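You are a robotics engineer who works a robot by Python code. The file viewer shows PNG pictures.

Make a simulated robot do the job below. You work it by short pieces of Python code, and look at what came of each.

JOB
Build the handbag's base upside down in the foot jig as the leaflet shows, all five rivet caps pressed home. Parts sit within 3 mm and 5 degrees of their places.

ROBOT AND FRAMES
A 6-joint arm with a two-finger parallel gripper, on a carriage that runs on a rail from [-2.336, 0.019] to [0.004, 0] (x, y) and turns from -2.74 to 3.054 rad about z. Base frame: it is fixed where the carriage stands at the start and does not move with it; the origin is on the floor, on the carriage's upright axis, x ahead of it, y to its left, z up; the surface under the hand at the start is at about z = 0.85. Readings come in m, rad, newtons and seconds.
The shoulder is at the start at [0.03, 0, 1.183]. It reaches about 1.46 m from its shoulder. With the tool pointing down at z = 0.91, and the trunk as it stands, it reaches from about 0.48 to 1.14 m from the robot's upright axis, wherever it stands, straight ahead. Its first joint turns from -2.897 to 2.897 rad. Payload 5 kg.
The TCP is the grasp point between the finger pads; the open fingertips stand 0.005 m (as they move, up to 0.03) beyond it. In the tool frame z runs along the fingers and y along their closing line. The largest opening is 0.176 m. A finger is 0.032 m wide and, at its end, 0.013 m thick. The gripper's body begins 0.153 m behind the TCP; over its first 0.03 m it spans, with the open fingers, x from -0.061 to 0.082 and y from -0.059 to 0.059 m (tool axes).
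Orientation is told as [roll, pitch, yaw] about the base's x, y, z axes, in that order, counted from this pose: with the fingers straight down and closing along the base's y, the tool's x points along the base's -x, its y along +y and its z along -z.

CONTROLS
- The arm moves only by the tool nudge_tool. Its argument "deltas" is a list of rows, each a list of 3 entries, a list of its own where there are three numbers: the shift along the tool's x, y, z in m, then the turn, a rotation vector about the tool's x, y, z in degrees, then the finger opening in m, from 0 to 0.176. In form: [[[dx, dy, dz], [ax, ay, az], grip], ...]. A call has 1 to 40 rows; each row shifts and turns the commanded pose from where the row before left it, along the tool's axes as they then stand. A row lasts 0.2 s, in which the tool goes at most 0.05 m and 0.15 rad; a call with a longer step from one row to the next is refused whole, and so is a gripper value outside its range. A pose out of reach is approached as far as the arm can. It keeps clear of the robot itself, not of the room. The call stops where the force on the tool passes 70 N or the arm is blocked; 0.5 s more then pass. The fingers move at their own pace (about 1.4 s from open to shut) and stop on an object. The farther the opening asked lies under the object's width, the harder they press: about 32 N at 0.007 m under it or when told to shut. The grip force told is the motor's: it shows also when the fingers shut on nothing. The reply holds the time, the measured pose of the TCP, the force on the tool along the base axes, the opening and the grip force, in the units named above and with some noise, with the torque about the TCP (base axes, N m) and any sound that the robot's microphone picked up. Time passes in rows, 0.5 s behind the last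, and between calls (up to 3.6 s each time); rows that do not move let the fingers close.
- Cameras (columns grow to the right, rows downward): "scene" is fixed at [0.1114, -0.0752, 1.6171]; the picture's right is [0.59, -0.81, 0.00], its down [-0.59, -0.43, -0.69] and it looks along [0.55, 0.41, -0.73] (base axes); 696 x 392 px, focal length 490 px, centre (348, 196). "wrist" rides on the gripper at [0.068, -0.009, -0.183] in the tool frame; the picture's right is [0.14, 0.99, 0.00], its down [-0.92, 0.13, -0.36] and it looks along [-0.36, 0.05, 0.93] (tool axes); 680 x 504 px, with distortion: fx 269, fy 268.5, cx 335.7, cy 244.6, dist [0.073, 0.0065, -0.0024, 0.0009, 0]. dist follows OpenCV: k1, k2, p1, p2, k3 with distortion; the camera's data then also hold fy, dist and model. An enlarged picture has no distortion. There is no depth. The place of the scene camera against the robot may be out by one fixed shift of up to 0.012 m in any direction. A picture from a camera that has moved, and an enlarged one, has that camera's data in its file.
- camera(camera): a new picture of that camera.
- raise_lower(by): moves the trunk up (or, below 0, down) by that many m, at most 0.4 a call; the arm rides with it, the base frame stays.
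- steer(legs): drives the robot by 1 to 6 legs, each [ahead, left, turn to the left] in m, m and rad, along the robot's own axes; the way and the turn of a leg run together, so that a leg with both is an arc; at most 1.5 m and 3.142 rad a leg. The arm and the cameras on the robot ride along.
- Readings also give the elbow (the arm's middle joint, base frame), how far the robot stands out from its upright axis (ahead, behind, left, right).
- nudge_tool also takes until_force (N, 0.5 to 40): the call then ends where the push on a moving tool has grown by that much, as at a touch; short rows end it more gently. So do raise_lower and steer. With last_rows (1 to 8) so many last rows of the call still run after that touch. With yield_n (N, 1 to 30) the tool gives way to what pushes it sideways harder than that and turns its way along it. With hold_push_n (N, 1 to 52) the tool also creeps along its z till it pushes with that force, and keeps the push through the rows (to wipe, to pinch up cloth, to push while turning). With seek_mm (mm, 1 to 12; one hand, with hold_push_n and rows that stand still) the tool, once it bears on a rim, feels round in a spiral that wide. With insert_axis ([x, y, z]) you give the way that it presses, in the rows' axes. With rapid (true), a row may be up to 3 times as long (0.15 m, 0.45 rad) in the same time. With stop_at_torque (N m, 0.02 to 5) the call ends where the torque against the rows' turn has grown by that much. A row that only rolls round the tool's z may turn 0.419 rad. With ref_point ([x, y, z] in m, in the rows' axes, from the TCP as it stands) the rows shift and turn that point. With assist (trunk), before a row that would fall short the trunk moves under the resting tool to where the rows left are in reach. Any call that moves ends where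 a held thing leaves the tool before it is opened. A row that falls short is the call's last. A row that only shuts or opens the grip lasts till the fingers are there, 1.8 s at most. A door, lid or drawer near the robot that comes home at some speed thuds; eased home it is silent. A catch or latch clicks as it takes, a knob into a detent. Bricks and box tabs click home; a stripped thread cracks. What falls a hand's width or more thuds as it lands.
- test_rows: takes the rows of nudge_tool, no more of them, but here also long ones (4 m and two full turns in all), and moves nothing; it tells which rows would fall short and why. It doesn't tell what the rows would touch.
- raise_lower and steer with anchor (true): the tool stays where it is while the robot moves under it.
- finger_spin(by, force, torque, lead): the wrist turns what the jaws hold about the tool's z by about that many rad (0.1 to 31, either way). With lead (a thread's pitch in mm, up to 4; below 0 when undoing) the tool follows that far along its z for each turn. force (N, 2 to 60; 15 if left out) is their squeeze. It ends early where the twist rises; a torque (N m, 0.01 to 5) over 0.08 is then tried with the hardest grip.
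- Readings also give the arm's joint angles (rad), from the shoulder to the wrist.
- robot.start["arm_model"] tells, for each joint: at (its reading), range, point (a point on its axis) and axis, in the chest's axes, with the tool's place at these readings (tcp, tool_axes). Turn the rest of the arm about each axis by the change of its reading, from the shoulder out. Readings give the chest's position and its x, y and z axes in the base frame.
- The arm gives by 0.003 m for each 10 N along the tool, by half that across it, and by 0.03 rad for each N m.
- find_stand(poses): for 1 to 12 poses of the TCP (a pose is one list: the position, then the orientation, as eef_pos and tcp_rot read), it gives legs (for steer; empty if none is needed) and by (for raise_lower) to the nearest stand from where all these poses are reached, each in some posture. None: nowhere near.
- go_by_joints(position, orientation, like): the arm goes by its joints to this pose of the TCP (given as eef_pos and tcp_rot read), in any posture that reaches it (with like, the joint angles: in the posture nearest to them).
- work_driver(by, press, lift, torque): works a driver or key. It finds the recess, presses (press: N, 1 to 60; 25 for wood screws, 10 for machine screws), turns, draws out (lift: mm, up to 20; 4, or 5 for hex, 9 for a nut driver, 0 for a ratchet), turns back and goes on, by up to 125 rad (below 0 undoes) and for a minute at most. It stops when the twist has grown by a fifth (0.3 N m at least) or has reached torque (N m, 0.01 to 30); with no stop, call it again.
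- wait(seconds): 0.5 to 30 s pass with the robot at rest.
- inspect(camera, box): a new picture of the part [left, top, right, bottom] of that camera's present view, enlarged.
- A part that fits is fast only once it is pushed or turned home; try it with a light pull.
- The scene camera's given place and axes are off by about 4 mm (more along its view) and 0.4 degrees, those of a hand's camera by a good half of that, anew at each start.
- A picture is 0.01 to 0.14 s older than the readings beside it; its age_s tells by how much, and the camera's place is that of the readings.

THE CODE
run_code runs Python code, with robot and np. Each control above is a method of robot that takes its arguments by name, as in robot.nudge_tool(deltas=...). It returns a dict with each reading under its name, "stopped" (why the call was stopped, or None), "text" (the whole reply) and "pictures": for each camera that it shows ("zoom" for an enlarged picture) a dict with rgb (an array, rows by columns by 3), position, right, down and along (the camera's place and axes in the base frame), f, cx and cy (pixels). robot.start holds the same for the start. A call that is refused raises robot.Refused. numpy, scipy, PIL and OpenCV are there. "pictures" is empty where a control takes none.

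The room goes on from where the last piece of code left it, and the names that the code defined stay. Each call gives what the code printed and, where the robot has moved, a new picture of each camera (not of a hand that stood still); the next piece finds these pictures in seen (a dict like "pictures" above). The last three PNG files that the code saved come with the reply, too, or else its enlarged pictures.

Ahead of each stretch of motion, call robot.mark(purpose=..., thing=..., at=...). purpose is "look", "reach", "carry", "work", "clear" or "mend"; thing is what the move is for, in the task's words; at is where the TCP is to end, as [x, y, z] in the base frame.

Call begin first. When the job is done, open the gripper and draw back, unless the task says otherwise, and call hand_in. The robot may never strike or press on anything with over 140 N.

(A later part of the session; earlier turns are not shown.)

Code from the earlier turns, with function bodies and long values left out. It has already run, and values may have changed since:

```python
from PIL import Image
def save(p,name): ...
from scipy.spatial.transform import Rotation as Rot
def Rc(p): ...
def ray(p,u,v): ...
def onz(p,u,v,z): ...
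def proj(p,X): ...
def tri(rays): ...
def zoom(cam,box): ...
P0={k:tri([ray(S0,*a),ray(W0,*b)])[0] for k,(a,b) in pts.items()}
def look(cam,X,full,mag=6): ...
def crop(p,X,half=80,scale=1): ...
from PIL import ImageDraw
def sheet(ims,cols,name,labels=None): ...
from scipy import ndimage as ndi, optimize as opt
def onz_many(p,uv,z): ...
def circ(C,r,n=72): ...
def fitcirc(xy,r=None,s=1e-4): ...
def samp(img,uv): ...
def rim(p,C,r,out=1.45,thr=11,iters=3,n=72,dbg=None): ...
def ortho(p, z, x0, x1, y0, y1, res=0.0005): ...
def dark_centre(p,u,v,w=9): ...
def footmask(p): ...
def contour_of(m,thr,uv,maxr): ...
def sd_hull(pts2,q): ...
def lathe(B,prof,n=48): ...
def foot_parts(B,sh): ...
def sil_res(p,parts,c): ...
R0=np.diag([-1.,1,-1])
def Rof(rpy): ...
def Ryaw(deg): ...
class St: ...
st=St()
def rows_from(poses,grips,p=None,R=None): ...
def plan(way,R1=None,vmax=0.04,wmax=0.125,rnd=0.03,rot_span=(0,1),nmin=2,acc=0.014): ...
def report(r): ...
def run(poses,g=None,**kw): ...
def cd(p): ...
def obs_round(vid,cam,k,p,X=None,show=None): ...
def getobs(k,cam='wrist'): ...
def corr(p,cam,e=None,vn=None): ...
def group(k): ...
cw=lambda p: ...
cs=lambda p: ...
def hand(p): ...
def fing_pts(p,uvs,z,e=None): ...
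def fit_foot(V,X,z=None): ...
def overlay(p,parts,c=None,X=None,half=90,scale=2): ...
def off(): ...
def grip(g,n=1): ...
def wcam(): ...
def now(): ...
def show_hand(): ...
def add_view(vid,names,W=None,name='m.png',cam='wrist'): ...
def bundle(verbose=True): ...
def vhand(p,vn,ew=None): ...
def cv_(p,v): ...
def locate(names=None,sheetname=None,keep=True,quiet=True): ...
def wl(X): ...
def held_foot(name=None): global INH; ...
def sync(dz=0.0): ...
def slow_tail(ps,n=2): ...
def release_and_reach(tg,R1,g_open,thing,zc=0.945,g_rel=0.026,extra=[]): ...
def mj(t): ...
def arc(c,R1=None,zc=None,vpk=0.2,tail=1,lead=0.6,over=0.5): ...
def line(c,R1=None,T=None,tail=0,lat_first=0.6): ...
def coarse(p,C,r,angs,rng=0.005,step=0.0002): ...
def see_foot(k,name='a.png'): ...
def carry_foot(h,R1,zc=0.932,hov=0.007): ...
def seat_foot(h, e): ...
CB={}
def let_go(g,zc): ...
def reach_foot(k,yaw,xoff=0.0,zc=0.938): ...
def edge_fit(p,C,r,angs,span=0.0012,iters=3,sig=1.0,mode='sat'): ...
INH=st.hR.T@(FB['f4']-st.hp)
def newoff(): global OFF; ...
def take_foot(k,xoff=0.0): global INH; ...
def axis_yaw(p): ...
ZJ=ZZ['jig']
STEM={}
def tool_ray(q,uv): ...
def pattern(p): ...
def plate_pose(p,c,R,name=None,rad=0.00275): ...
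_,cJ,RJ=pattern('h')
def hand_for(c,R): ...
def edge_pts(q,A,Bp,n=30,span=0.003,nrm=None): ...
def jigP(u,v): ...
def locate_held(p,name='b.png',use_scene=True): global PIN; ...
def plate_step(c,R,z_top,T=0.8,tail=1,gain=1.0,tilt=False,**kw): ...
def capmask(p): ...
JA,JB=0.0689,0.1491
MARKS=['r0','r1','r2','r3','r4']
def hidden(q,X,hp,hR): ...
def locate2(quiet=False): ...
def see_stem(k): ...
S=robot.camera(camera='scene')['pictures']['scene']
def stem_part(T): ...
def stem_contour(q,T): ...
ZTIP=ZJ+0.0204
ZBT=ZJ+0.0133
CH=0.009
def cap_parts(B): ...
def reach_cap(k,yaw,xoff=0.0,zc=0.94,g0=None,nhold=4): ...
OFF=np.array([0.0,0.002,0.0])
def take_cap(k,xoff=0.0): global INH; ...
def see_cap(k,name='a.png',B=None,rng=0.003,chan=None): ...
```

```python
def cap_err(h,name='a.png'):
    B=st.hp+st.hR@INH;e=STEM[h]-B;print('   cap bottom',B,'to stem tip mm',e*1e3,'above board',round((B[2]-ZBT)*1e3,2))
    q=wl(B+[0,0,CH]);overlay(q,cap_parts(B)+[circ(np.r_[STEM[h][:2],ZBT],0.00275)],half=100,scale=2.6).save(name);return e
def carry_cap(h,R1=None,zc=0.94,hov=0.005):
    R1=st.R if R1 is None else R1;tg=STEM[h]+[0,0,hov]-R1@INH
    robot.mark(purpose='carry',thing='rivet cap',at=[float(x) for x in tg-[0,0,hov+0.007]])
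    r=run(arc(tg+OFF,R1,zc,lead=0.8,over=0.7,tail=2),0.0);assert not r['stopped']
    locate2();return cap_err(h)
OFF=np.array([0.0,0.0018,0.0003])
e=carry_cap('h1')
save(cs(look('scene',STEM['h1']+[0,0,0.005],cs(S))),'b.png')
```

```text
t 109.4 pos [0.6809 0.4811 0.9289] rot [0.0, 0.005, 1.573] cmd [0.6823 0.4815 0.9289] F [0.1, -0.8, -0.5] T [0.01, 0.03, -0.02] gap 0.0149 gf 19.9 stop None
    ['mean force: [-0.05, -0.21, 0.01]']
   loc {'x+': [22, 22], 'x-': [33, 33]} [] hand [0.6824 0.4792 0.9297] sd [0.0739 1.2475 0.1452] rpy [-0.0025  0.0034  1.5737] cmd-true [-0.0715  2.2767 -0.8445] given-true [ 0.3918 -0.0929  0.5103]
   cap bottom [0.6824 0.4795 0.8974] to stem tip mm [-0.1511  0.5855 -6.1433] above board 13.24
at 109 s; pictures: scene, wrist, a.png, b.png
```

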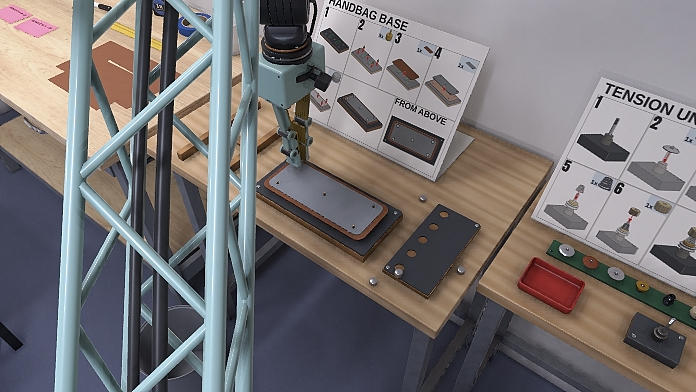

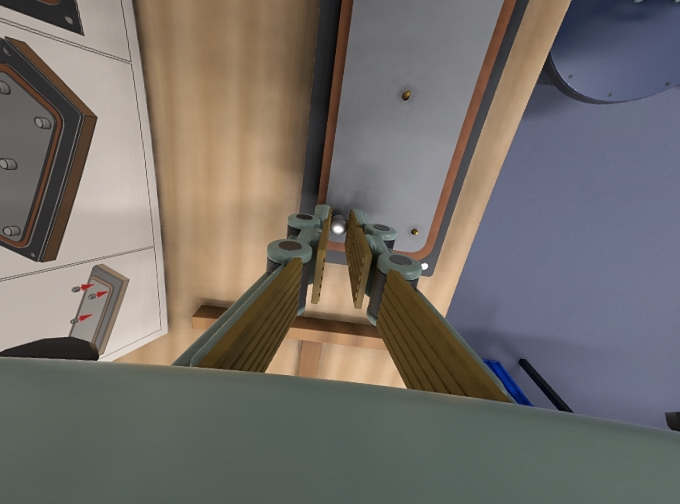

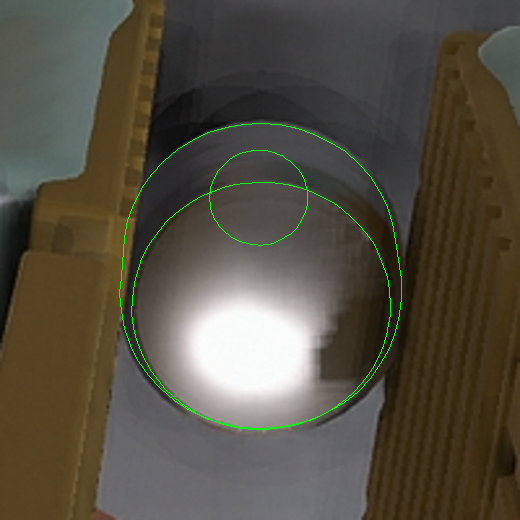

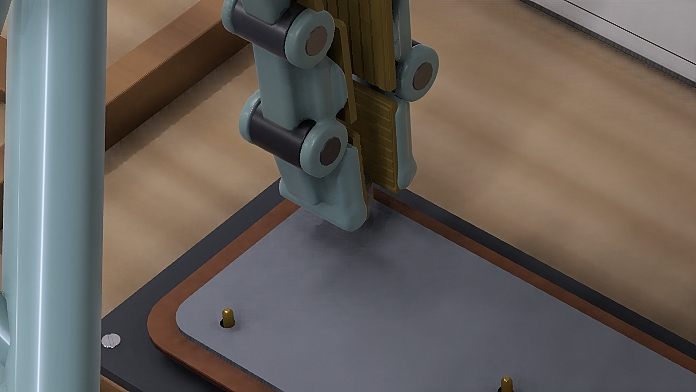

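```python
FREE=['h0','h2','h3','h4']
def locate2(quiet=False):
    W=wcam();q0=corr(W,'wrist');hp,hR=vhand(W,np.zeros(6));E=[];M=[]
    segs=[('x',s,(a,a+0.056)) for s in (1,-1) for a in np.arange(-0.14,0.1,0.056)]+[('y',s,(a,a+0.06)) for s in (1,-1) for a in (-0.06,0.0)]
    for ax,s,(a,b) in segs:
        A,Bp=(jigP(s*JA,a),jigP(s*JA,b)) if ax=='x' else (jigP(a,s*JB),jigP(b,s*JB));nrm=RJ@np.array([s,0,0.] if ax=='x' else [0,s,0.])
        side=(q0['position']-A)@nrm
        if abs(side)<0.012: continue
        dz=np.array([0,0,-0.005 if side>0 else 0]);A=A+dz;Bp=Bp+dz
        T=np.linspace(0,1,10);vis=~hidden(q0,A+(Bp-A)*T[:,None],hp,hR)
        if vis.sum()<2 or np.linalg.norm((A+Bp)[:2]/2-q0['position'][:2])>0.30: continue
        Xs=(A+(Bp-A)*T[:,None])[vis];raw=look('wrist',Xs.mean(0),q0,mag=3.5)
        uv=np.vstack([edge_pts(corr(raw,'wrist'),x,x,n=1,span=0.005,nrm=nrm).reshape(-1,2) for x in Xs])
        if len(uv): E.append((cd(raw),uv,nrm,JA if ax=='x' else JB,A[2],ax+('+' if s>0 else '-')))
    for k in MARKS+['scr','scr2']+['S'+f for f in FREE]:
        X=STEM[k[1:]] if k[0]=='S' else P0[k]
        if hidden(q0,X,hp,hR)[0] and k[0]!='s': continue
        u,v=proj(q0,X)
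        if not(8<u<672 and 8<v<345+0.1*u) or (X-q0['position'])@q0['along']<0.05: continue
        raw=look('wrist',X,q0);pc=corr(raw,'wrist')
        try:
            if k[0]=='r':
                C,r,res,U=rim(pc,X,0.0088,out=1.45)
                if res<0.05e-3 and abs(r/0.0088-1)<0.07 and len(U)>50: M.append((k,cd(raw),proj(pc,C),X,0.3))
            elif k[0]=='s':
                C=coarse(pc,X,0.0035,np.radians(np.arange(0,360,10)),rng=0.004,step=0.0004);C,r,res,U=rim(pc,C,0.0035,out=1.7,thr=25)
                if res<0.11e-3 and abs(r/0.0035-1)<0.08 and len(U)>45: M.append((k,cd(raw),proj(pc,C),X,1.0))
            else:
                c=stem_contour(pc,X);T=X
                for it in range(2):
                    o=opt.least_squares(lambda v:sil_res(pc,stem_part(np.r_[v,X[2]]),c),T[:2],loss='soft_l1' if it==0 else 'cauchy',f_scale=0.7,x_scale=1e-3);T=np.r_[o.x,X[2]];c=stem_contour(pc,T)
                if np.median(np.abs(o.fun))<0.6 and np.linalg.norm(T-X)<0.005: M.append((k,cd(raw),proj(pc,T),X,1.5))
        except Exception: pass
    def rs(v,split=False):
        oe=[((onz_many(corr(raw,'wrist',None,v),uv,z)-cJ)@nrm-half)/0.00015 for raw,uv,nrm,half,z,n in E]
        om=[(proj(corr(raw,'wrist',None,v),X)-uv)/s for k,raw,uv,X,s in M]
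        return (oe,om) if split else np.concatenate([v[:3]/0.0012,v[3:]/0.0012]+oe+om)
    o=opt.least_squares(rs,np.zeros(6),x_scale=1e-3,loss='soft_l1');o=opt.least_squares(rs,o.x,x_scale=1e-3,loss='cauchy',f_scale=1.5);oe,om=rs(o.x,True)
    st.vn=o.x;st.hp,st.hR=vhand(W,st.vn);cov=np.linalg.inv(o.jac.T@o.jac)
    tp=lambda v:(lambda a:a[0]+a[1]@np.array([0,0,0.03]))(vhand(W,v));J=np.array([(tp(o.x+1e-5*e)-tp(o.x))/1e-5 for e in np.eye(6)]).T
    good={}
    for e,x in zip(E,oe): g=good.setdefault(e[5],[0,0]);g[0]+=int((np.abs(x)<2).sum());g[1]+=len(x)
    print('   loc',good,[(m[0],round(float(np.linalg.norm(x)*m[4]),1)) for m,x in zip(M,om)],'hand',st.hp,'sd',np.round(np.sqrt(np.diag(J@cov@J.T))*1e3,2),'rpy',Rot.from_matrix(st.hR@R0).as_euler('xyz'),'cmd-true',np.round((st.p-st.hp)*1e3,1))
locate2();e=cap_err('h1')
```

```text
loc {'x+': [22, 22], 'x-': [33, 33]} [('scr', 1.4), ('Sh0', 0.3), ('Sh2', 1.2)] hand [0.6823 0.4789 0.9297] sd [0.07 0.14 0.14] rpy [-0.0025  0.0036  1.5738] cmd-true [-0.   2.5 -0.8]
   cap bottom [0.6824 0.4792 0.8973] to stem tip mm [-0.1275  0.8386 -6.1076] above board 13.21
at 109 s; pictures: a.png
```

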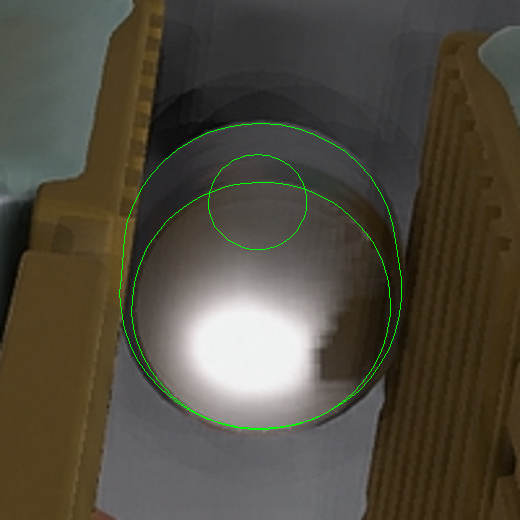

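```python
def approach_cap(h,e):
    dzl=(st.p-st.hp)[2]
    r=run(line(st.p+np.r_[e[:2]*0.75,e[2]+0.001-0.6*dzl],T=0.6,tail=1),until_force=4)
    locate2();return cap_err(h)
def touch_cap(h,e,f=5):
    p0=st.p.copy();l=np.r_[e[:2]*0.75,0];D=-e[2]+0.0071+0.001
    r=run([(p0+l-[0,0,D*s],st.R) for s in (0.02,0.12,0.3,0.5,0.7,0.87,1.0)],until_force=f)
    locate2()
    if r['stopped']: st.p=np.r_[(p0+l)[:2],st.hp[2]]
    return cap_err(h)
e=approach_cap('h1',e)
if np.linalg.norm(e[:2])<0.0012: e=touch_cap('h1',e)
```

```text
t 110.3 pos [0.6804 0.483  0.9238] rot [0.0, 0.005, 1.573] cmd [0.6822 0.4821 0.9243] F [-0.3, -0.4, 0.1] T [0.01, 0.01, -0.03] gap 0.0149 gf 19.8 stop None
   loc {'x+': [22, 22], 'x-': [31, 31]} [('scr', 0.8), ('Sh0', 0.9)] hand [0.6819 0.4795 0.9248] sd [0.07 0.15 0.14] rpy [-0.0017  0.0029  1.5743] cmd-true [ 0.3  2.6 -0.5]
   cap bottom [0.6819 0.4798 0.8924] to stem tip mm [ 0.3252  0.2534 -1.2037] above board 8.3
t 112.3 pos [0.6824 0.4804 0.9177] rot [0.0, 0.004, 1.573] cmd [0.6824 0.4823 0.915 ] F [1.1, 0.0, 0.7] T [0.0, -0.01, 0.03] gap 0.0149 gf 19.4 stop stopped in row 7: the force on the tool changed by as much as was asked; the commanded pose now lies on the row's line, as far along as the tool got
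    ['heard: snap', "stopped in row 7: the force on the tool changed by as much as was asked; the commanded pose now lies on the row's line, as far along as the tool got"]
   loc {'x+': [21, 21], 'x-': [31, 31]} [('scr', 1.1), ('Sh0', 1.0), ('Sh2', 1.8)] hand [0.6827 0.4795 0.9181] sd [0.06 0.13 0.15] rpy [-0.0024  0.0035  1.5743] cmd-true [-0.3  0.9 -0.4]
   cap bottom [0.6827 0.4798 0.8857] to stem tip mm [-0.4683  0.2923  5.4717] above board 1.63
at 112 s; pictures: scene, wrist, a.png
```

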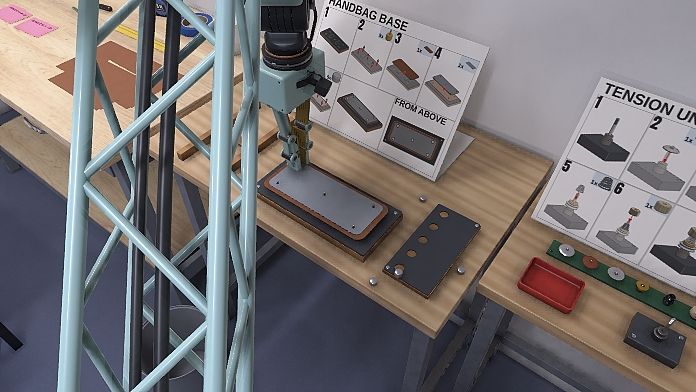

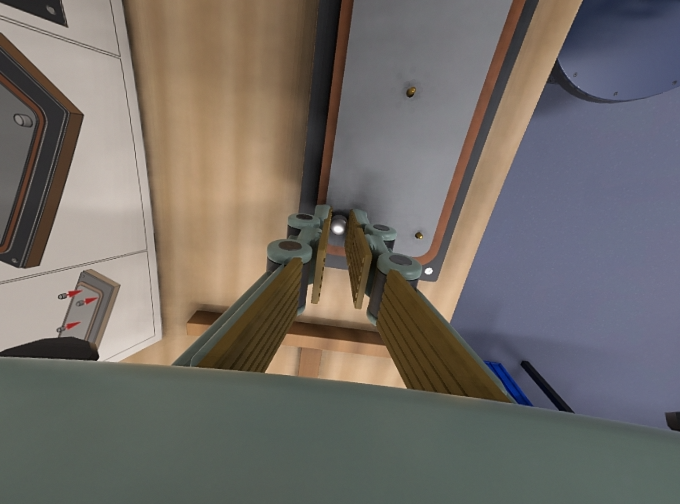

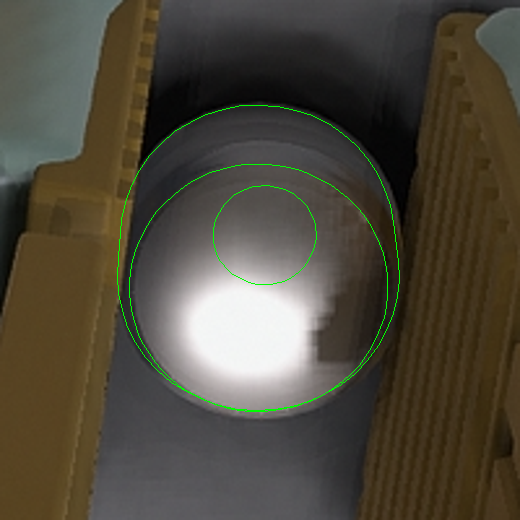

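```python
robot.mark(purpose='work',thing='rivet cap',at=[float(x) for x in st.hp-[0,0,0.0015]])
r=run([(st.p,st.R)]*6,hold_push_n=18)
locate2();e=cap_err('h1')
B,res=see_cap('c1','b.png',st.hp+st.hR@INH,rng=0.001,chan=lambda a:-a.mean(2))
save(cs(look('scene',STEM['h1'],cs(S))),'c.png')
```

```text
t 113.8 pos [0.6813 0.4814 0.9143] rot [0.0, 0.004, 1.573] cmd [0.6824 0.4823 0.9181] F [-1.5, -0.2, 16.2] T [-0.08, 0.09, 0.03] gap 0.0149 gf 20.4 stop None
    ['mean force: [-0.99, -0.54, 13.3]']
   loc {'x+': [21, 21], 'x-': [31, 31]} [('scr', 1.6), ('Sh0', 1.3), ('Sh2', 2.3)] hand [0.683  0.4799 0.915 ] sd [0.06 0.14 0.14] rpy [-0.003   0.002   1.5743] cmd-true [-0.6  2.4  3.1]
   cap bottom [0.6831 0.4802 0.8826] to stem tip mm [-0.8162 -0.1507  8.5863] above board -1.49
   cap c1 [0.6827 0.4817 0.8826] moved mm [-0.3828  1.4225  0.    ] r 6.41 res mm 0.045 in tool [-0.0019  0.0004  0.0324]
at 114 s; pictures: scene, wrist, a.png, b.png, c.png
```

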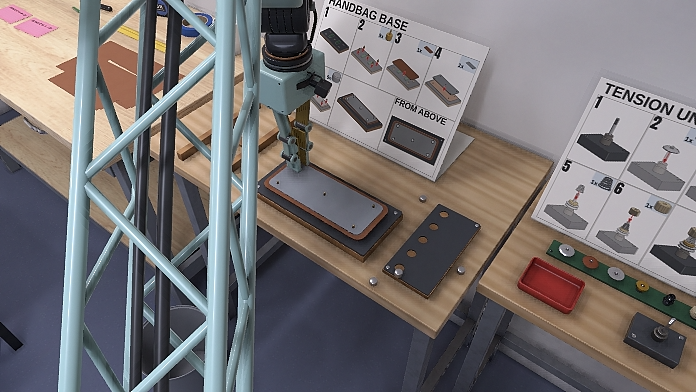

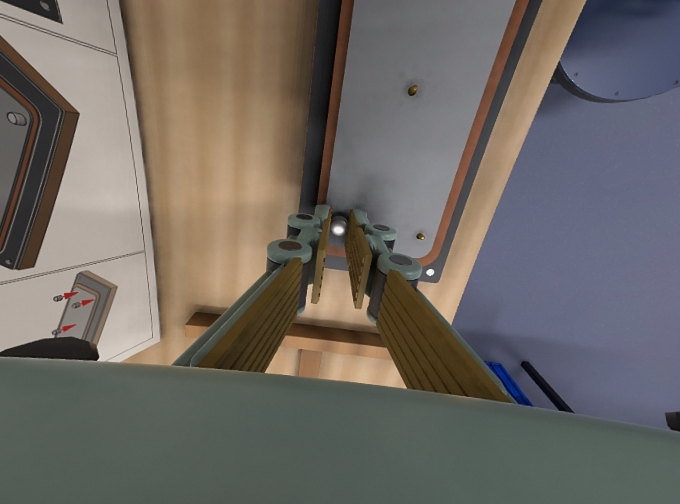

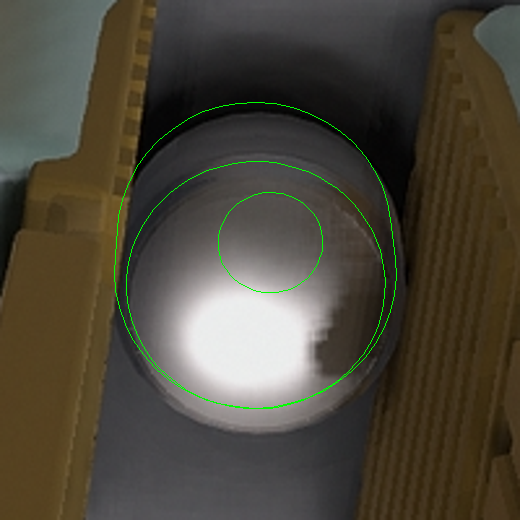

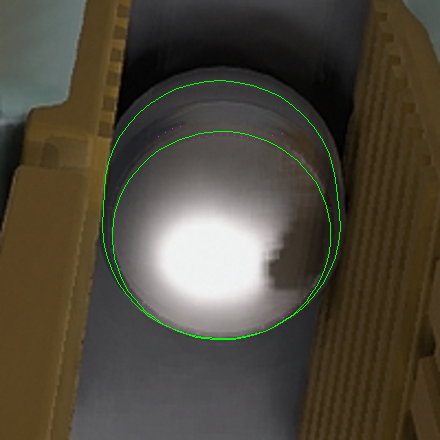

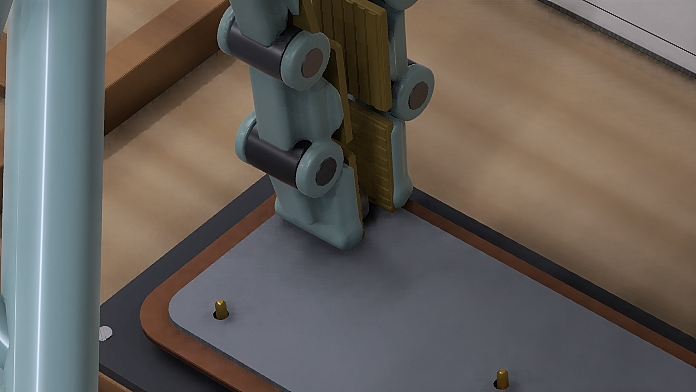

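```python
ims=[];ims2=[]
Bc=np.r_[STEM['h1'][:2],ZBT];qs=cs(look('scene',Bc,cs(S)));qs['rgb']=(255*(qs['rgb']/255.)**0.6).astype(np.uint8);qw=wl(Bc+[0,0,CH])
ims.append(crop(qs,Bc+[0,0,0.005],35,5)[0]);ims2.append(crop(qw,Bc+[0,0,0.005],70,2.5)[0])
for dz in (0,0.0015,0.003):
    ims.append(overlay(qs,cap_parts(Bc+[0,0,dz]),X=Bc+[0,0,0.005],half=35,scale=5));ims2.append(overlay(qw,cap_parts(Bc+[0,0,dz]),X=Bc+[0,0,0.005],half=70,scale=2.5))
sheet(ims+ims2,4,'a.png')
```

```text
at 114 s; pictures: a.png
```

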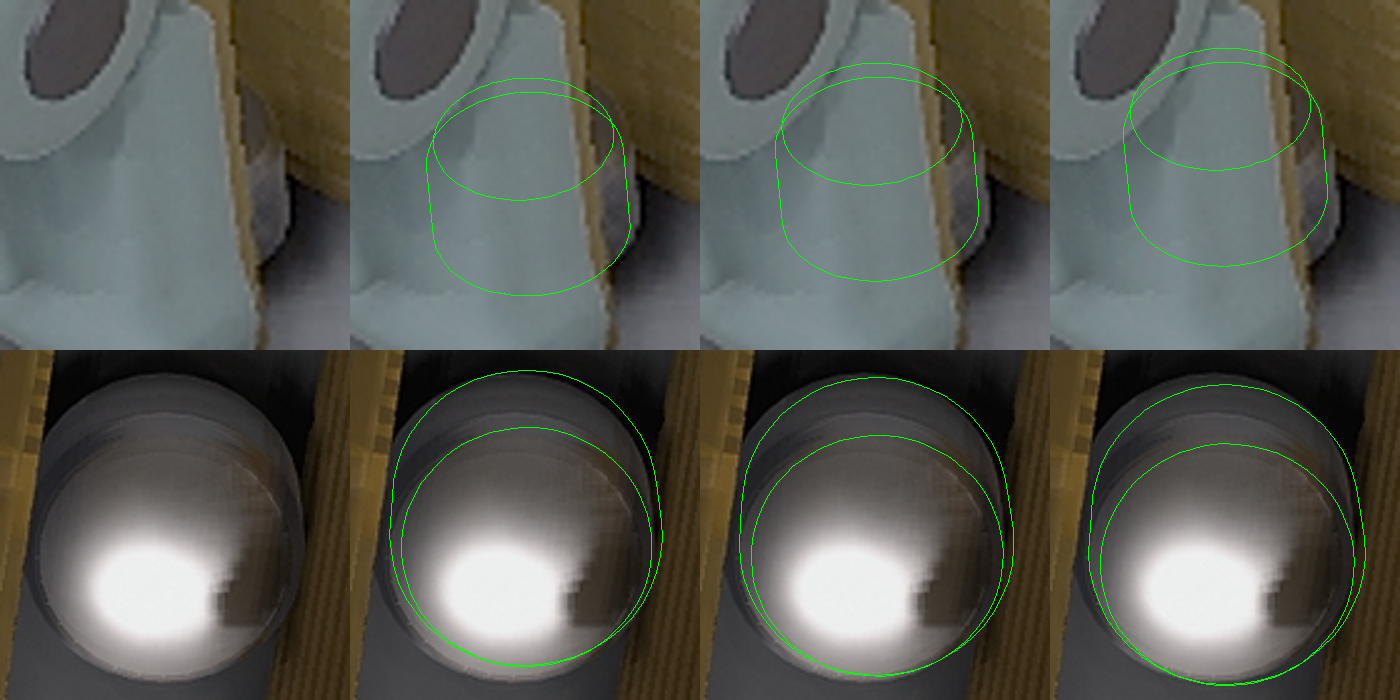

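```python
def board_corner(h,qref=None):
    X=np.r_[P0[h][:2],ZBT];return cs(look('scene',X,cs(S)))
before=board_corner('h1')
st.p=np.r_[st.p[:2],0.9150-0.0045]
p0=st.p.copy()
r=run([(p0+[0,0,z],st.R) for z in (0.002,0.0045,0.006,0.0068,0.0068,0.0068)],until_force=None) if False else run([(p0+[0,0,z],st.R) for z in (0.002,0.0045,0.006,0.0068,0.0068,0.0068)])
locate2();after=board_corner('h1')
a=before['rgb'].astype(int);b=after['rgb'].astype(int)
Image.fromarray(np.vstack([after['rgb'],np.clip(128+(b-a)*2,0,255).astype(np.uint8)])).save('a.png')
save(wl(Bc+[0,0,CH]),'b.png')
```

```text
t 115.0 pos [0.6817 0.4812 0.9146] rot [0.0, 0.004, 1.573] cmd [0.6824 0.4823 0.9173] F [-1.2, 1.1, 0.8] T [0.03, 0.06, 0.01] gap 0.0149 gf 20.1 stop None
    ['mean force: [-0.72, 0.53, 0.26]']
   loc {'x+': [21, 21], 'x-': [31, 31]} [('scr', 1.4), ('Sh0', 1.4), ('Sh2', 2.8)] hand [0.6833 0.4797 0.9152] sd [0.06 0.15 0.14] rpy [-0.0026  0.0013  1.5734] cmd-true [-0.9  2.6  2.1]
at 115 s; pictures: scene, wrist, a.png, b.png
```

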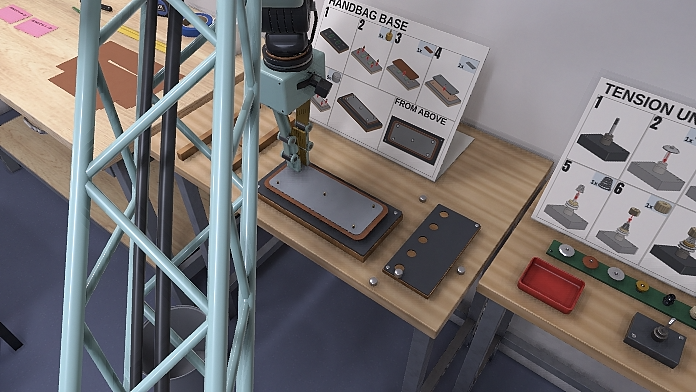

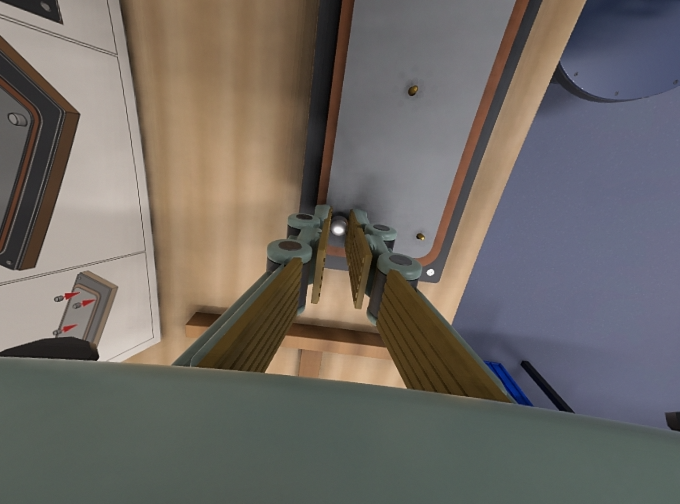

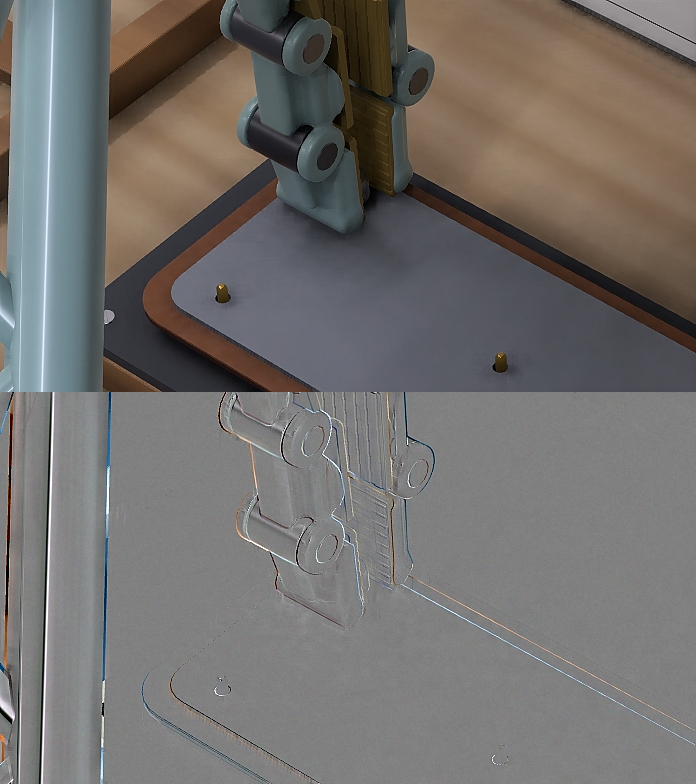

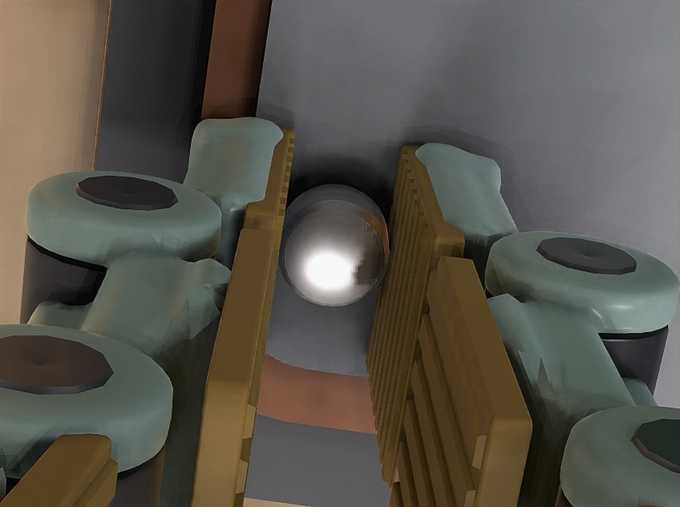

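```python
p0=st.p.copy()
r=run([(p0+[0,0,z],st.R) for z in (0.001,0.002,0.002,0.002)])
locate2();after=board_corner('h1');b=after['rgb'].astype(int)
Image.fromarray(np.vstack([after['rgb'],np.clip(128+(b-a)*2,0,255).astype(np.uint8)])).save('a.png')
save(wl(Bc+[0,0,CH]),'b.png')
```

```text
t 115.9 pos [0.682  0.4825 0.916 ] rot [-0.002, 0.005, 1.573] cmd [0.6824 0.4823 0.9193] F [1.4, -2.1, -1.7] T [-0.08, -0.05, 0.02] gap 0.0149 gf 20.3 stop None
    ['mean force: [0.89, -2.24, -1.41]']
   loc {'x+': [21, 21], 'x-': [31, 31]} [('scr', 1.1), ('Sh0', 0.9), ('Sh2', 2.6)] hand [0.6828 0.4801 0.9156] sd [0.06 0.12 0.14] rpy [-0.0047  0.005   1.5744] cmd-true [-0.4  2.2  3.7]
at 116 s; pictures: scene, wrist, a.png, b.png
```

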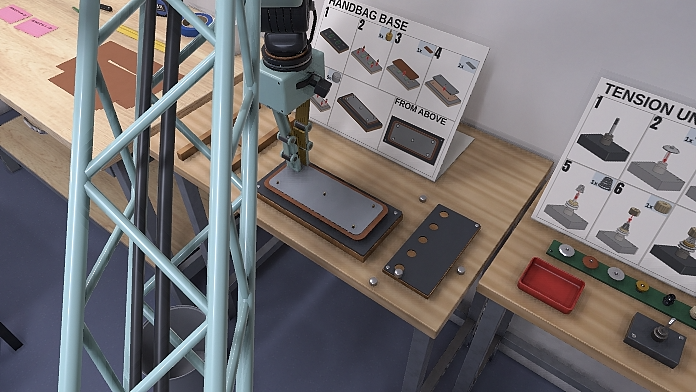

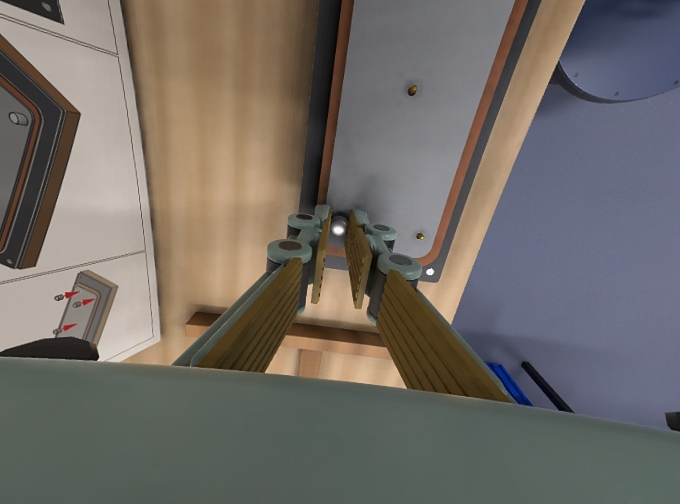

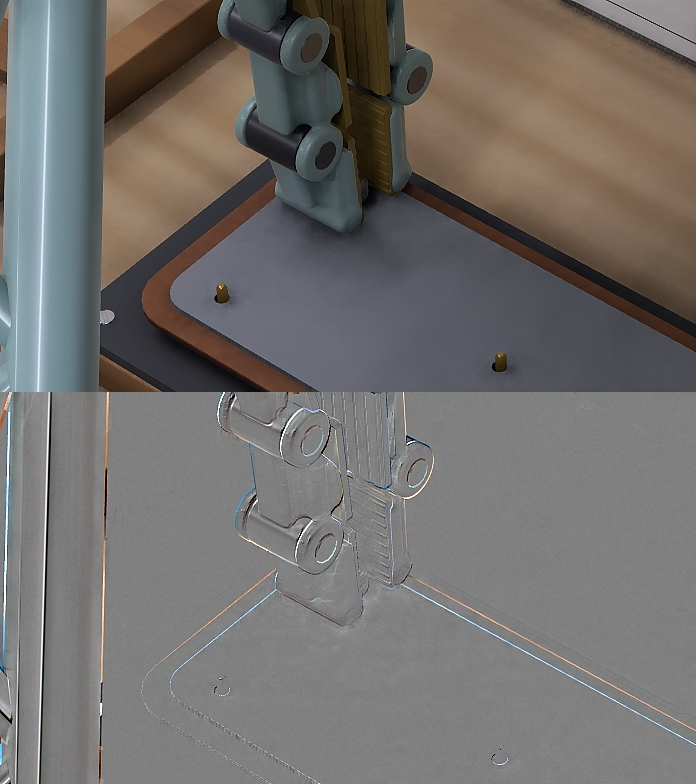

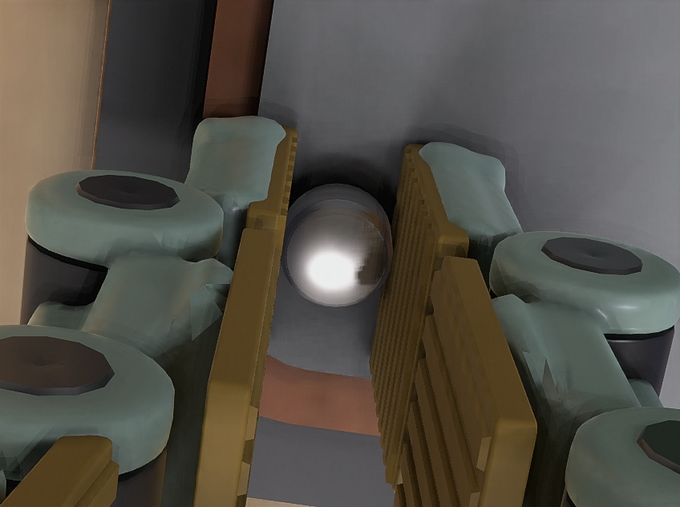

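```python
st.p[2]=0.9163;FREE=['h0','h2','h3','h4'];st.thing='rivet cap'
let_go(0.023,0.94)
OFF=np.array([0.0,0.0018,0.0])
reach_cap('c2',90,zc=0.94)
B,res=see_cap('c2')
def check_cap(h,name='c.png'):
    Bc=np.r_[STEM[h][:2],ZBT];qs=cs(look('scene',Bc,cs(S)));qs['rgb']=(255*(qs['rgb']/255.)**0.7).astype(np.uint8)
    sheet([crop(qs,Bc+[0,0,0.005],35,5)[0]]+[overlay(qs,cap_parts(Bc+[0,0,dz]),X=Bc+[0,0,0.005],half=35,scale=5) for dz in (0,0.0015)],3,name)
def cap_parts(B): return [lathe(B,[(0.0075,0),(0.0075,CH-0.002)]),circ(np.array(B)+[0,0,CH],0.0066)]
check_cap('h1')
```

```text
t 116.5 pos [0.6815 0.4824 0.917 ] rot [0.0, -0.004, 1.574] cmd [0.6824 0.4823 0.9163] F [0.9, 0.1, -0.2] T [-0.05, 0.0, 0.03] gap 0.0232 gf 0.0 stop None
    ['mean force: [0.56, -1.13, -0.86]']
t 120.0 pos [0.7885 0.2245 0.9021] rot [0.0, -0.004, 1.574] cmd [0.7892 0.2256 0.9026] F [-0.5, -0.7, 0.1] T [0.03, 0.04, -0.01] gap 0.0257 gf 0.1 stop None
   loc {'x-': [12, 12], 'y-': [18, 19]} [('r0', 4.4), ('r1', 3.3), ('r2', 2.4), ('r3', 1.1), ('r4', 0.6), ('scr2', 4.4), ('Sh4', 5.2)] hand [0.7901 0.2219 0.9033] sd [0.09 0.05 0.41] rpy [ 0.0008 -0.0031  1.5714] cmd-true [-0.9  3.7 -0.7]
   cap c2 [0.7895 0.2243 0.8476] moved mm [0.271  0.4099 0.    ] r 6.78 res mm 0.023 in tool [-0.0022  0.0005  0.0557]
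at 120 s; pictures: scene, wrist, a.png, c.png
```

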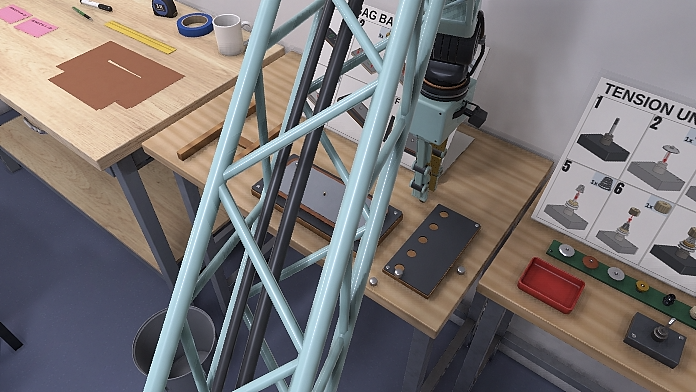

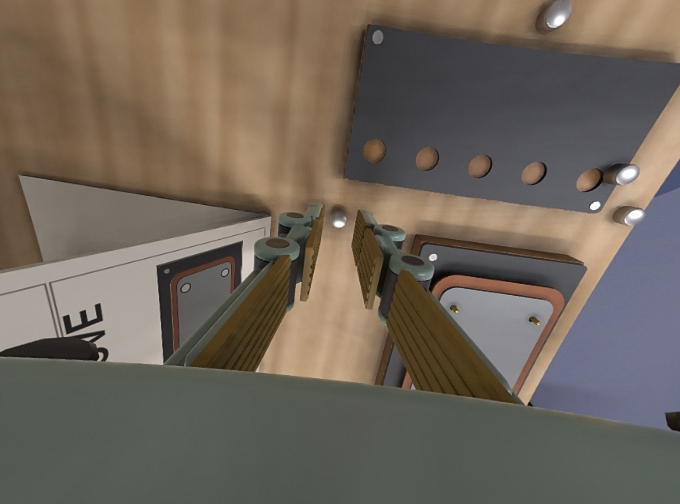

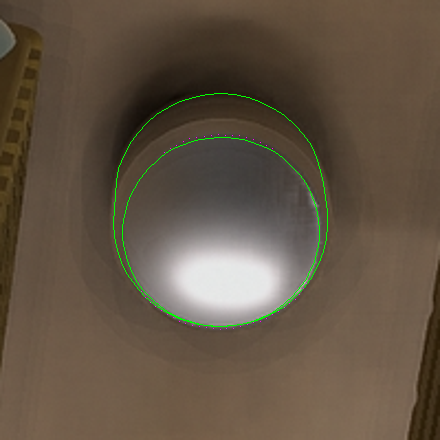

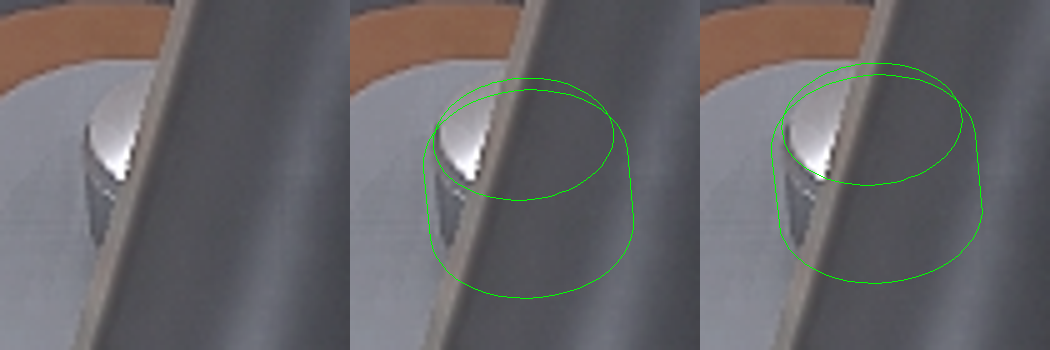

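```python
for k in ['scr2','scr','r1','r2','r3']:
    q=cs(look('scene',P0[k],cs(S)))
    try:
        C,r_,res,U=rim(q,P0[k],0.0035 if k[0]=='s' else 0.0088,out=2.0 if k[0]=='s' else 1.45,thr=35 if k[0]=='s' else 11);print(k,(C-P0[k])*1e3,r_,res)
    except Exception as e: print(k,e)
ims=[]
for u in (-0.05,0.0,0.045):
    X=jigP(u,-JB);q=wl(X);im,(u0,v0)=crop(q,X,70,2.4);d=ImageDraw.Draw(im)
    for dz,col in ((0,(0,255,0)),(-0.005,(255,0,0))):
        a=(proj(q,np.array([jigP(u-0.004,-JB),jigP(u+0.004,-JB)])+[0,0,dz])-[u0,v0]+0.5)*2.4-0.5;d.line([tuple(a[0]),tuple(a[1])],fill=col)
    ims.append(im)
X=jigP(-JA,-0.1);q=wl(X);im,(u0,v0)=crop(q,X,70,2.4);d=ImageDraw.Draw(im);a=(proj(q,np.array([jigP(-JA,-0.104),jigP(-JA,-0.096)]))-[u0,v0]+0.5)*2.4-0.5;d.line([tuple(a[0]),tuple(a[1])],fill=(0,255,0));ims.append(im)
sheet(ims,4,'a.png')
```

```text
scr2 [-0.007   0.0118  0.    ] 0.0034641501361970754 5.568136188769052e-05
scr [ 0.0089 -0.004   0.    ] 0.0034459837232303737 4.835811746668468e-05
r1 [0.0143 0.043  0.    ] 0.008906502229987795 3.5961782732707795e-05
r2 [-0.0079 -0.0138  0.    ] 0.008911919867287952 3.1513580526307955e-05
r3 [-0.0297 -0.0589  0.    ] 0.008902411749378584 3.26118854554313e-05
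at 120 s; pictures: a.png
```

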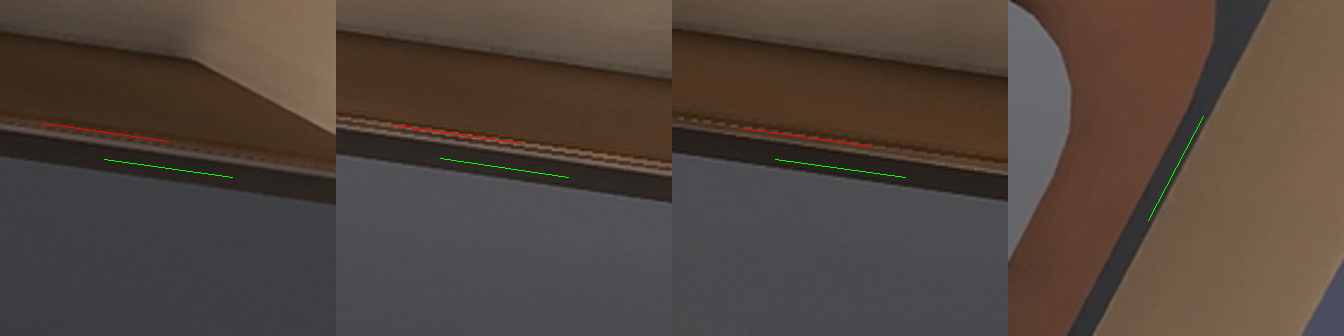

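```python
def locate2(quiet=False):
    W=wcam();q0=corr(W,'wrist');hp,hR=vhand(W,np.zeros(6));E=[];M=[]
    segs=[('x',s,(a,a+0.056)) for s in (1,-1) for a in np.arange(-0.14,0.1,0.056)]+[('y',s,(a,a+0.06)) for s in (1,-1) for a in (-0.06,0.0)]
    for ax,s,(a,b) in segs:
        A,Bp=(jigP(s*JA,a),jigP(s*JA,b)) if ax=='x' else (jigP(a,s*JB),jigP(b,s*JB));nrm=RJ@np.array([s,0,0.] if ax=='x' else [0,s,0.])
        side=(q0['position']-A)@nrm
        if side>-0.012: continue
        T=np.linspace(0,1,10);vis=~hidden(q0,A+(Bp-A)*T[:,None],hp,hR)
        if vis.sum()<2 or np.linalg.norm((A+Bp)[:2]/2-q0['position'][:2])>0.30: continue
        Xs=(A+(Bp-A)*T[:,None])[vis];raw=look('wrist',Xs.mean(0),q0,mag=3.5)
        uv=np.vstack([edge_pts(corr(raw,'wrist'),x,x,n=1,span=0.005,nrm=nrm).reshape(-1,2) for x in Xs])
        if len(uv): E.append((cd(raw),uv,nrm,JA if ax=='x' else JB,A[2],ax+('+' if s>0 else '-')))
    for k in MARKS+['scr','scr2']+['S'+f for f in FREE]:
        X=STEM[k[1:]] if k[0]=='S' else P0[k]
        if hidden(q0,X,hp,hR)[0] and k[0]!='s': continue
        u,v=proj(q0,X)
        if not(8<u<672 and 8<v<345+0.1*u) or (X-q0['position'])@q0['along']<0.05: continue
        raw=look('wrist',X,q0);pc=corr(raw,'wrist')
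        try:
            if k[0]=='r':
                C,r,res,U=rim(pc,X,0.0088,out=1.45)
                if res<0.05e-3 and abs(r/0.0088-1)<0.07 and len(U)>50: M.append((k,cd(raw),proj(pc,C),X,0.4))
            elif k[0]=='s':
                C=coarse(pc,X,0.0035,np.radians(np.arange(0,360,10)),rng=0.004,step=0.0004);C,r,res,U=rim(pc,C,0.0035,out=1.7,thr=25)
                if res<0.11e-3 and abs(r/0.0035-1)<0.08 and len(U)>45: M.append((k,cd(raw),proj(pc,C),X,1.0))
            else:
                c=stem_contour(pc,X);T=X
                for it in range(2):
                    o=opt.least_squares(lambda v:sil_res(pc,stem_part(np.r_[v,X[2]]),c),T[:2],loss='soft_l1' if it==0 else 'cauchy',f_scale=0.7,x_scale=1e-3);T=np.r_[o.x,X[2]];c=stem_contour(pc,T)
                if np.median(np.abs(o.fun))<0.6 and np.linalg.norm(T-X)<0.005: M.append((k,cd(raw),proj(pc,T),X,2.0))
        except Exception: pass
    def rs(v,split=False):
        oe=[((onz_many(corr(raw,'wrist',None,v),uv,z)-cJ)@nrm-half)/0.00025 for raw,uv,nrm,half,z,n in E]
        om=[(proj(corr(raw,'wrist',None,v),X)-uv)/s for k,raw,uv,X,s in M]
        return (oe,om) if split else np.concatenate([v[:3]/0.0012,v[3:]/0.0012]+oe+om)
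    o=opt.least_squares(rs,np.zeros(6),x_scale=1e-3,loss='soft_l1');o=opt.least_squares(rs,o.x,x_scale=1e-3,loss='cauchy',f_scale=1.5);oe,om=rs(o.x,True)
    st.vn=o.x;st.hp,st.hR=vhand(W,st.vn);cov=np.linalg.inv(o.jac.T@o.jac)
    tp=lambda v:(lambda a:a[0]+a[1]@np.array([0,0,0.03]))(vhand(W,v));J=np.array([(tp(o.x+1e-5*e)-tp(o.x))/1e-5 for e in np.eye(6)]).T
    good={}
    for e,x in zip(E,oe): g=good.setdefault(e[5],[0,0]);g[0]+=int((np.abs(x)<1.2).sum());g[1]+=len(x)
    print('   loc',good,[(m[0],round(float(np.linalg.norm(x)*m[4]),1)) for m,x in zip(M,om)],'hand',st.hp,'sd',np.round(np.sqrt(np.diag(J@cov@J.T))*1e3,2),'rpy',Rot.from_matrix(st.hR@R0).as_euler('xyz'),'cmd-true',np.round((st.p-st.hp)*1e3,1))
def take_cap(k,xoff=0.0,chan=None):
    global INH
    B,res=see_cap(k,chan=chan);assert res<0.15
    t=np.r_[(B-st.R@np.array([xoff,0,0]))[:2],B[2]+0.0332]
    o=0.7*(st.p-st.hp)+0.3*OFF;o[2]=0.5*(st.p-st.hp)[2]+0.0004
    r=run(line(t+o),until_force=6)
    if r['stopped']: st.p=np.r_[(t+o)[:2],st.p[2]+0.0008]
    locate2();rel=st.hR.T@(B-st.hp);print('   cap in tool',rel);assert abs(rel[1])<0.0035
    dz=0.0332-rel[2];dz=dz*0.8 if abs(dz)>0.0008 else 0
    if dz: r=run([(st.p+[0,0,dz],st.R)],st.g)
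    r=grip(0.005)
    locate2();INH=st.hR.T@(B-st.hp);INH[1]=0
    B,res=see_cap(k,'b.png',st.hp+st.hR@INH,rng=0.002,chan=chan);INH=st.hR.T@(B-st.hp);INH[1]*=0.3;print('   INH',INH)
    assert 0.013<r['finger_gap']<0.0165
def carry_cap(h,R1=None,zc=0.941,hov=0.005):
    R1=st.R if R1 is None else R1;tg=STEM[h]+[0,0,hov]-R1@INH
    robot.mark(purpose='carry',thing='rivet cap',at=[float(x) for x in tg-[0,0,hov+0.007]])
    r=run(arc(tg+OFF,R1,zc,lead=0.8,over=0.7,tail=2));assert not r['stopped']
    if h in FREE: FREE.remove(h)
    locate2();return cap_err(h)
locate2()
take_cap('c2')
OFF=np.array([-0.0003,0.0024,-0.0004])
e=carry_cap('h0')
check_cap('h1')
```

```text
loc {'x-': [12, 12]} [('r0', 0.0), ('r1', 0.1), ('r2', 0.2), ('r3', 0.0), ('r4', 0.1), ('scr2', 2.4), ('Sh4', 1.2)] hand [0.7898 0.222  0.9027] sd [0.07 0.05 0.23] rpy [ 0.0014 -0.0025  1.5747] cmd-true [-0.6  3.6 -0.1]
   cap c2 [0.7892 0.2241 0.8476] moved mm [-0.0453  0.3078  0.    ] r 6.77 res mm 0.022 in tool [-0.002   0.0005  0.0551]
t 121.4 pos [0.7882 0.227  0.8796] rot [0.0, -0.004, 1.574] cmd [0.7888 0.2272 0.8812] F [0.2, -0.3, 0.2] T [-0.02, -0.01, -0.02] gap 0.0257 gf 0.1 stop None
   loc {'x-': [5, 10]} [('r0', 0.1), ('r1', 0.2), ('r2', 0.1), ('r3', 0.1), ('r4', 0.2), ('scr2', 3.6), ('Sh4', 0.6)] hand [0.7894 0.2251 0.8811] sd [0.08 0.04 0.23] rpy [0.0004 0.0002 1.5744] cmd-true [-0.7  2.2  0. ]
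   cap in tool [0.0009 0.0003 0.0335]
t 122.2 pos [0.7882 0.2271 0.8796] rot [0.0, -0.004, 1.574] cmd [0.7888 0.2272 0.8812] F [-0.8, -0.3, 0.5] T [0.0, -0.01, 0.03] gap 0.0147 gf 30.3 stop None
    ['mean force: [-0.02, -0.14, -0.04]']
   loc {'x-': [5, 10]} [('r0', 0.0), ('r1', 0.2), ('r2', 0.1), ('r3', 0.1), ('r4', 0.2), ('scr2', 3.6), ('Sh4', 0.6)] hand [0.7894 0.225  0.8808] sd [0.08 0.04 0.23] rpy [0.0001 0.0002 1.5744] cmd-true [-0.6  2.3  0.4]
   cap c2 [0.7891 0.2241 0.8476] moved mm [-0.2389 -0.0324  0.    ] r 6.75 res mm 0.028 in tool [0.0008 0.0002 0.0332]
   INH [0.0008 0.0001 0.0332]
t 125.7 pos [0.6455 0.3822 0.9285] rot [0.0, -0.004, 1.574] cmd [0.6472 0.3832 0.929 ] F [-0.2, 0.3, 0.1] T [-0.03, 0.0, -0.01] gap 0.0147 gf 29.6 stop None
    ['mean force: [-0.23, -0.55, 0.09]']
   loc {'x+': [27, 27], 'x-': [26, 26], 'y-': [5, 5]} [('scr', 0.5), ('Sh3', 1.2), ('Sh4', 0.6)] hand [0.6473 0.3805 0.929 ] sd [0.07 0.11 0.11] rpy [0.0016 0.0001 1.5741] cmd-true [-0.1  2.7 -0. ]
   cap bottom [0.6472 0.3797 0.8958] to stem tip mm [ 0.2284  0.3033 -4.633 ] above board 11.73
at 126 s; pictures: scene, wrist, b.png, a.png, c.png
```

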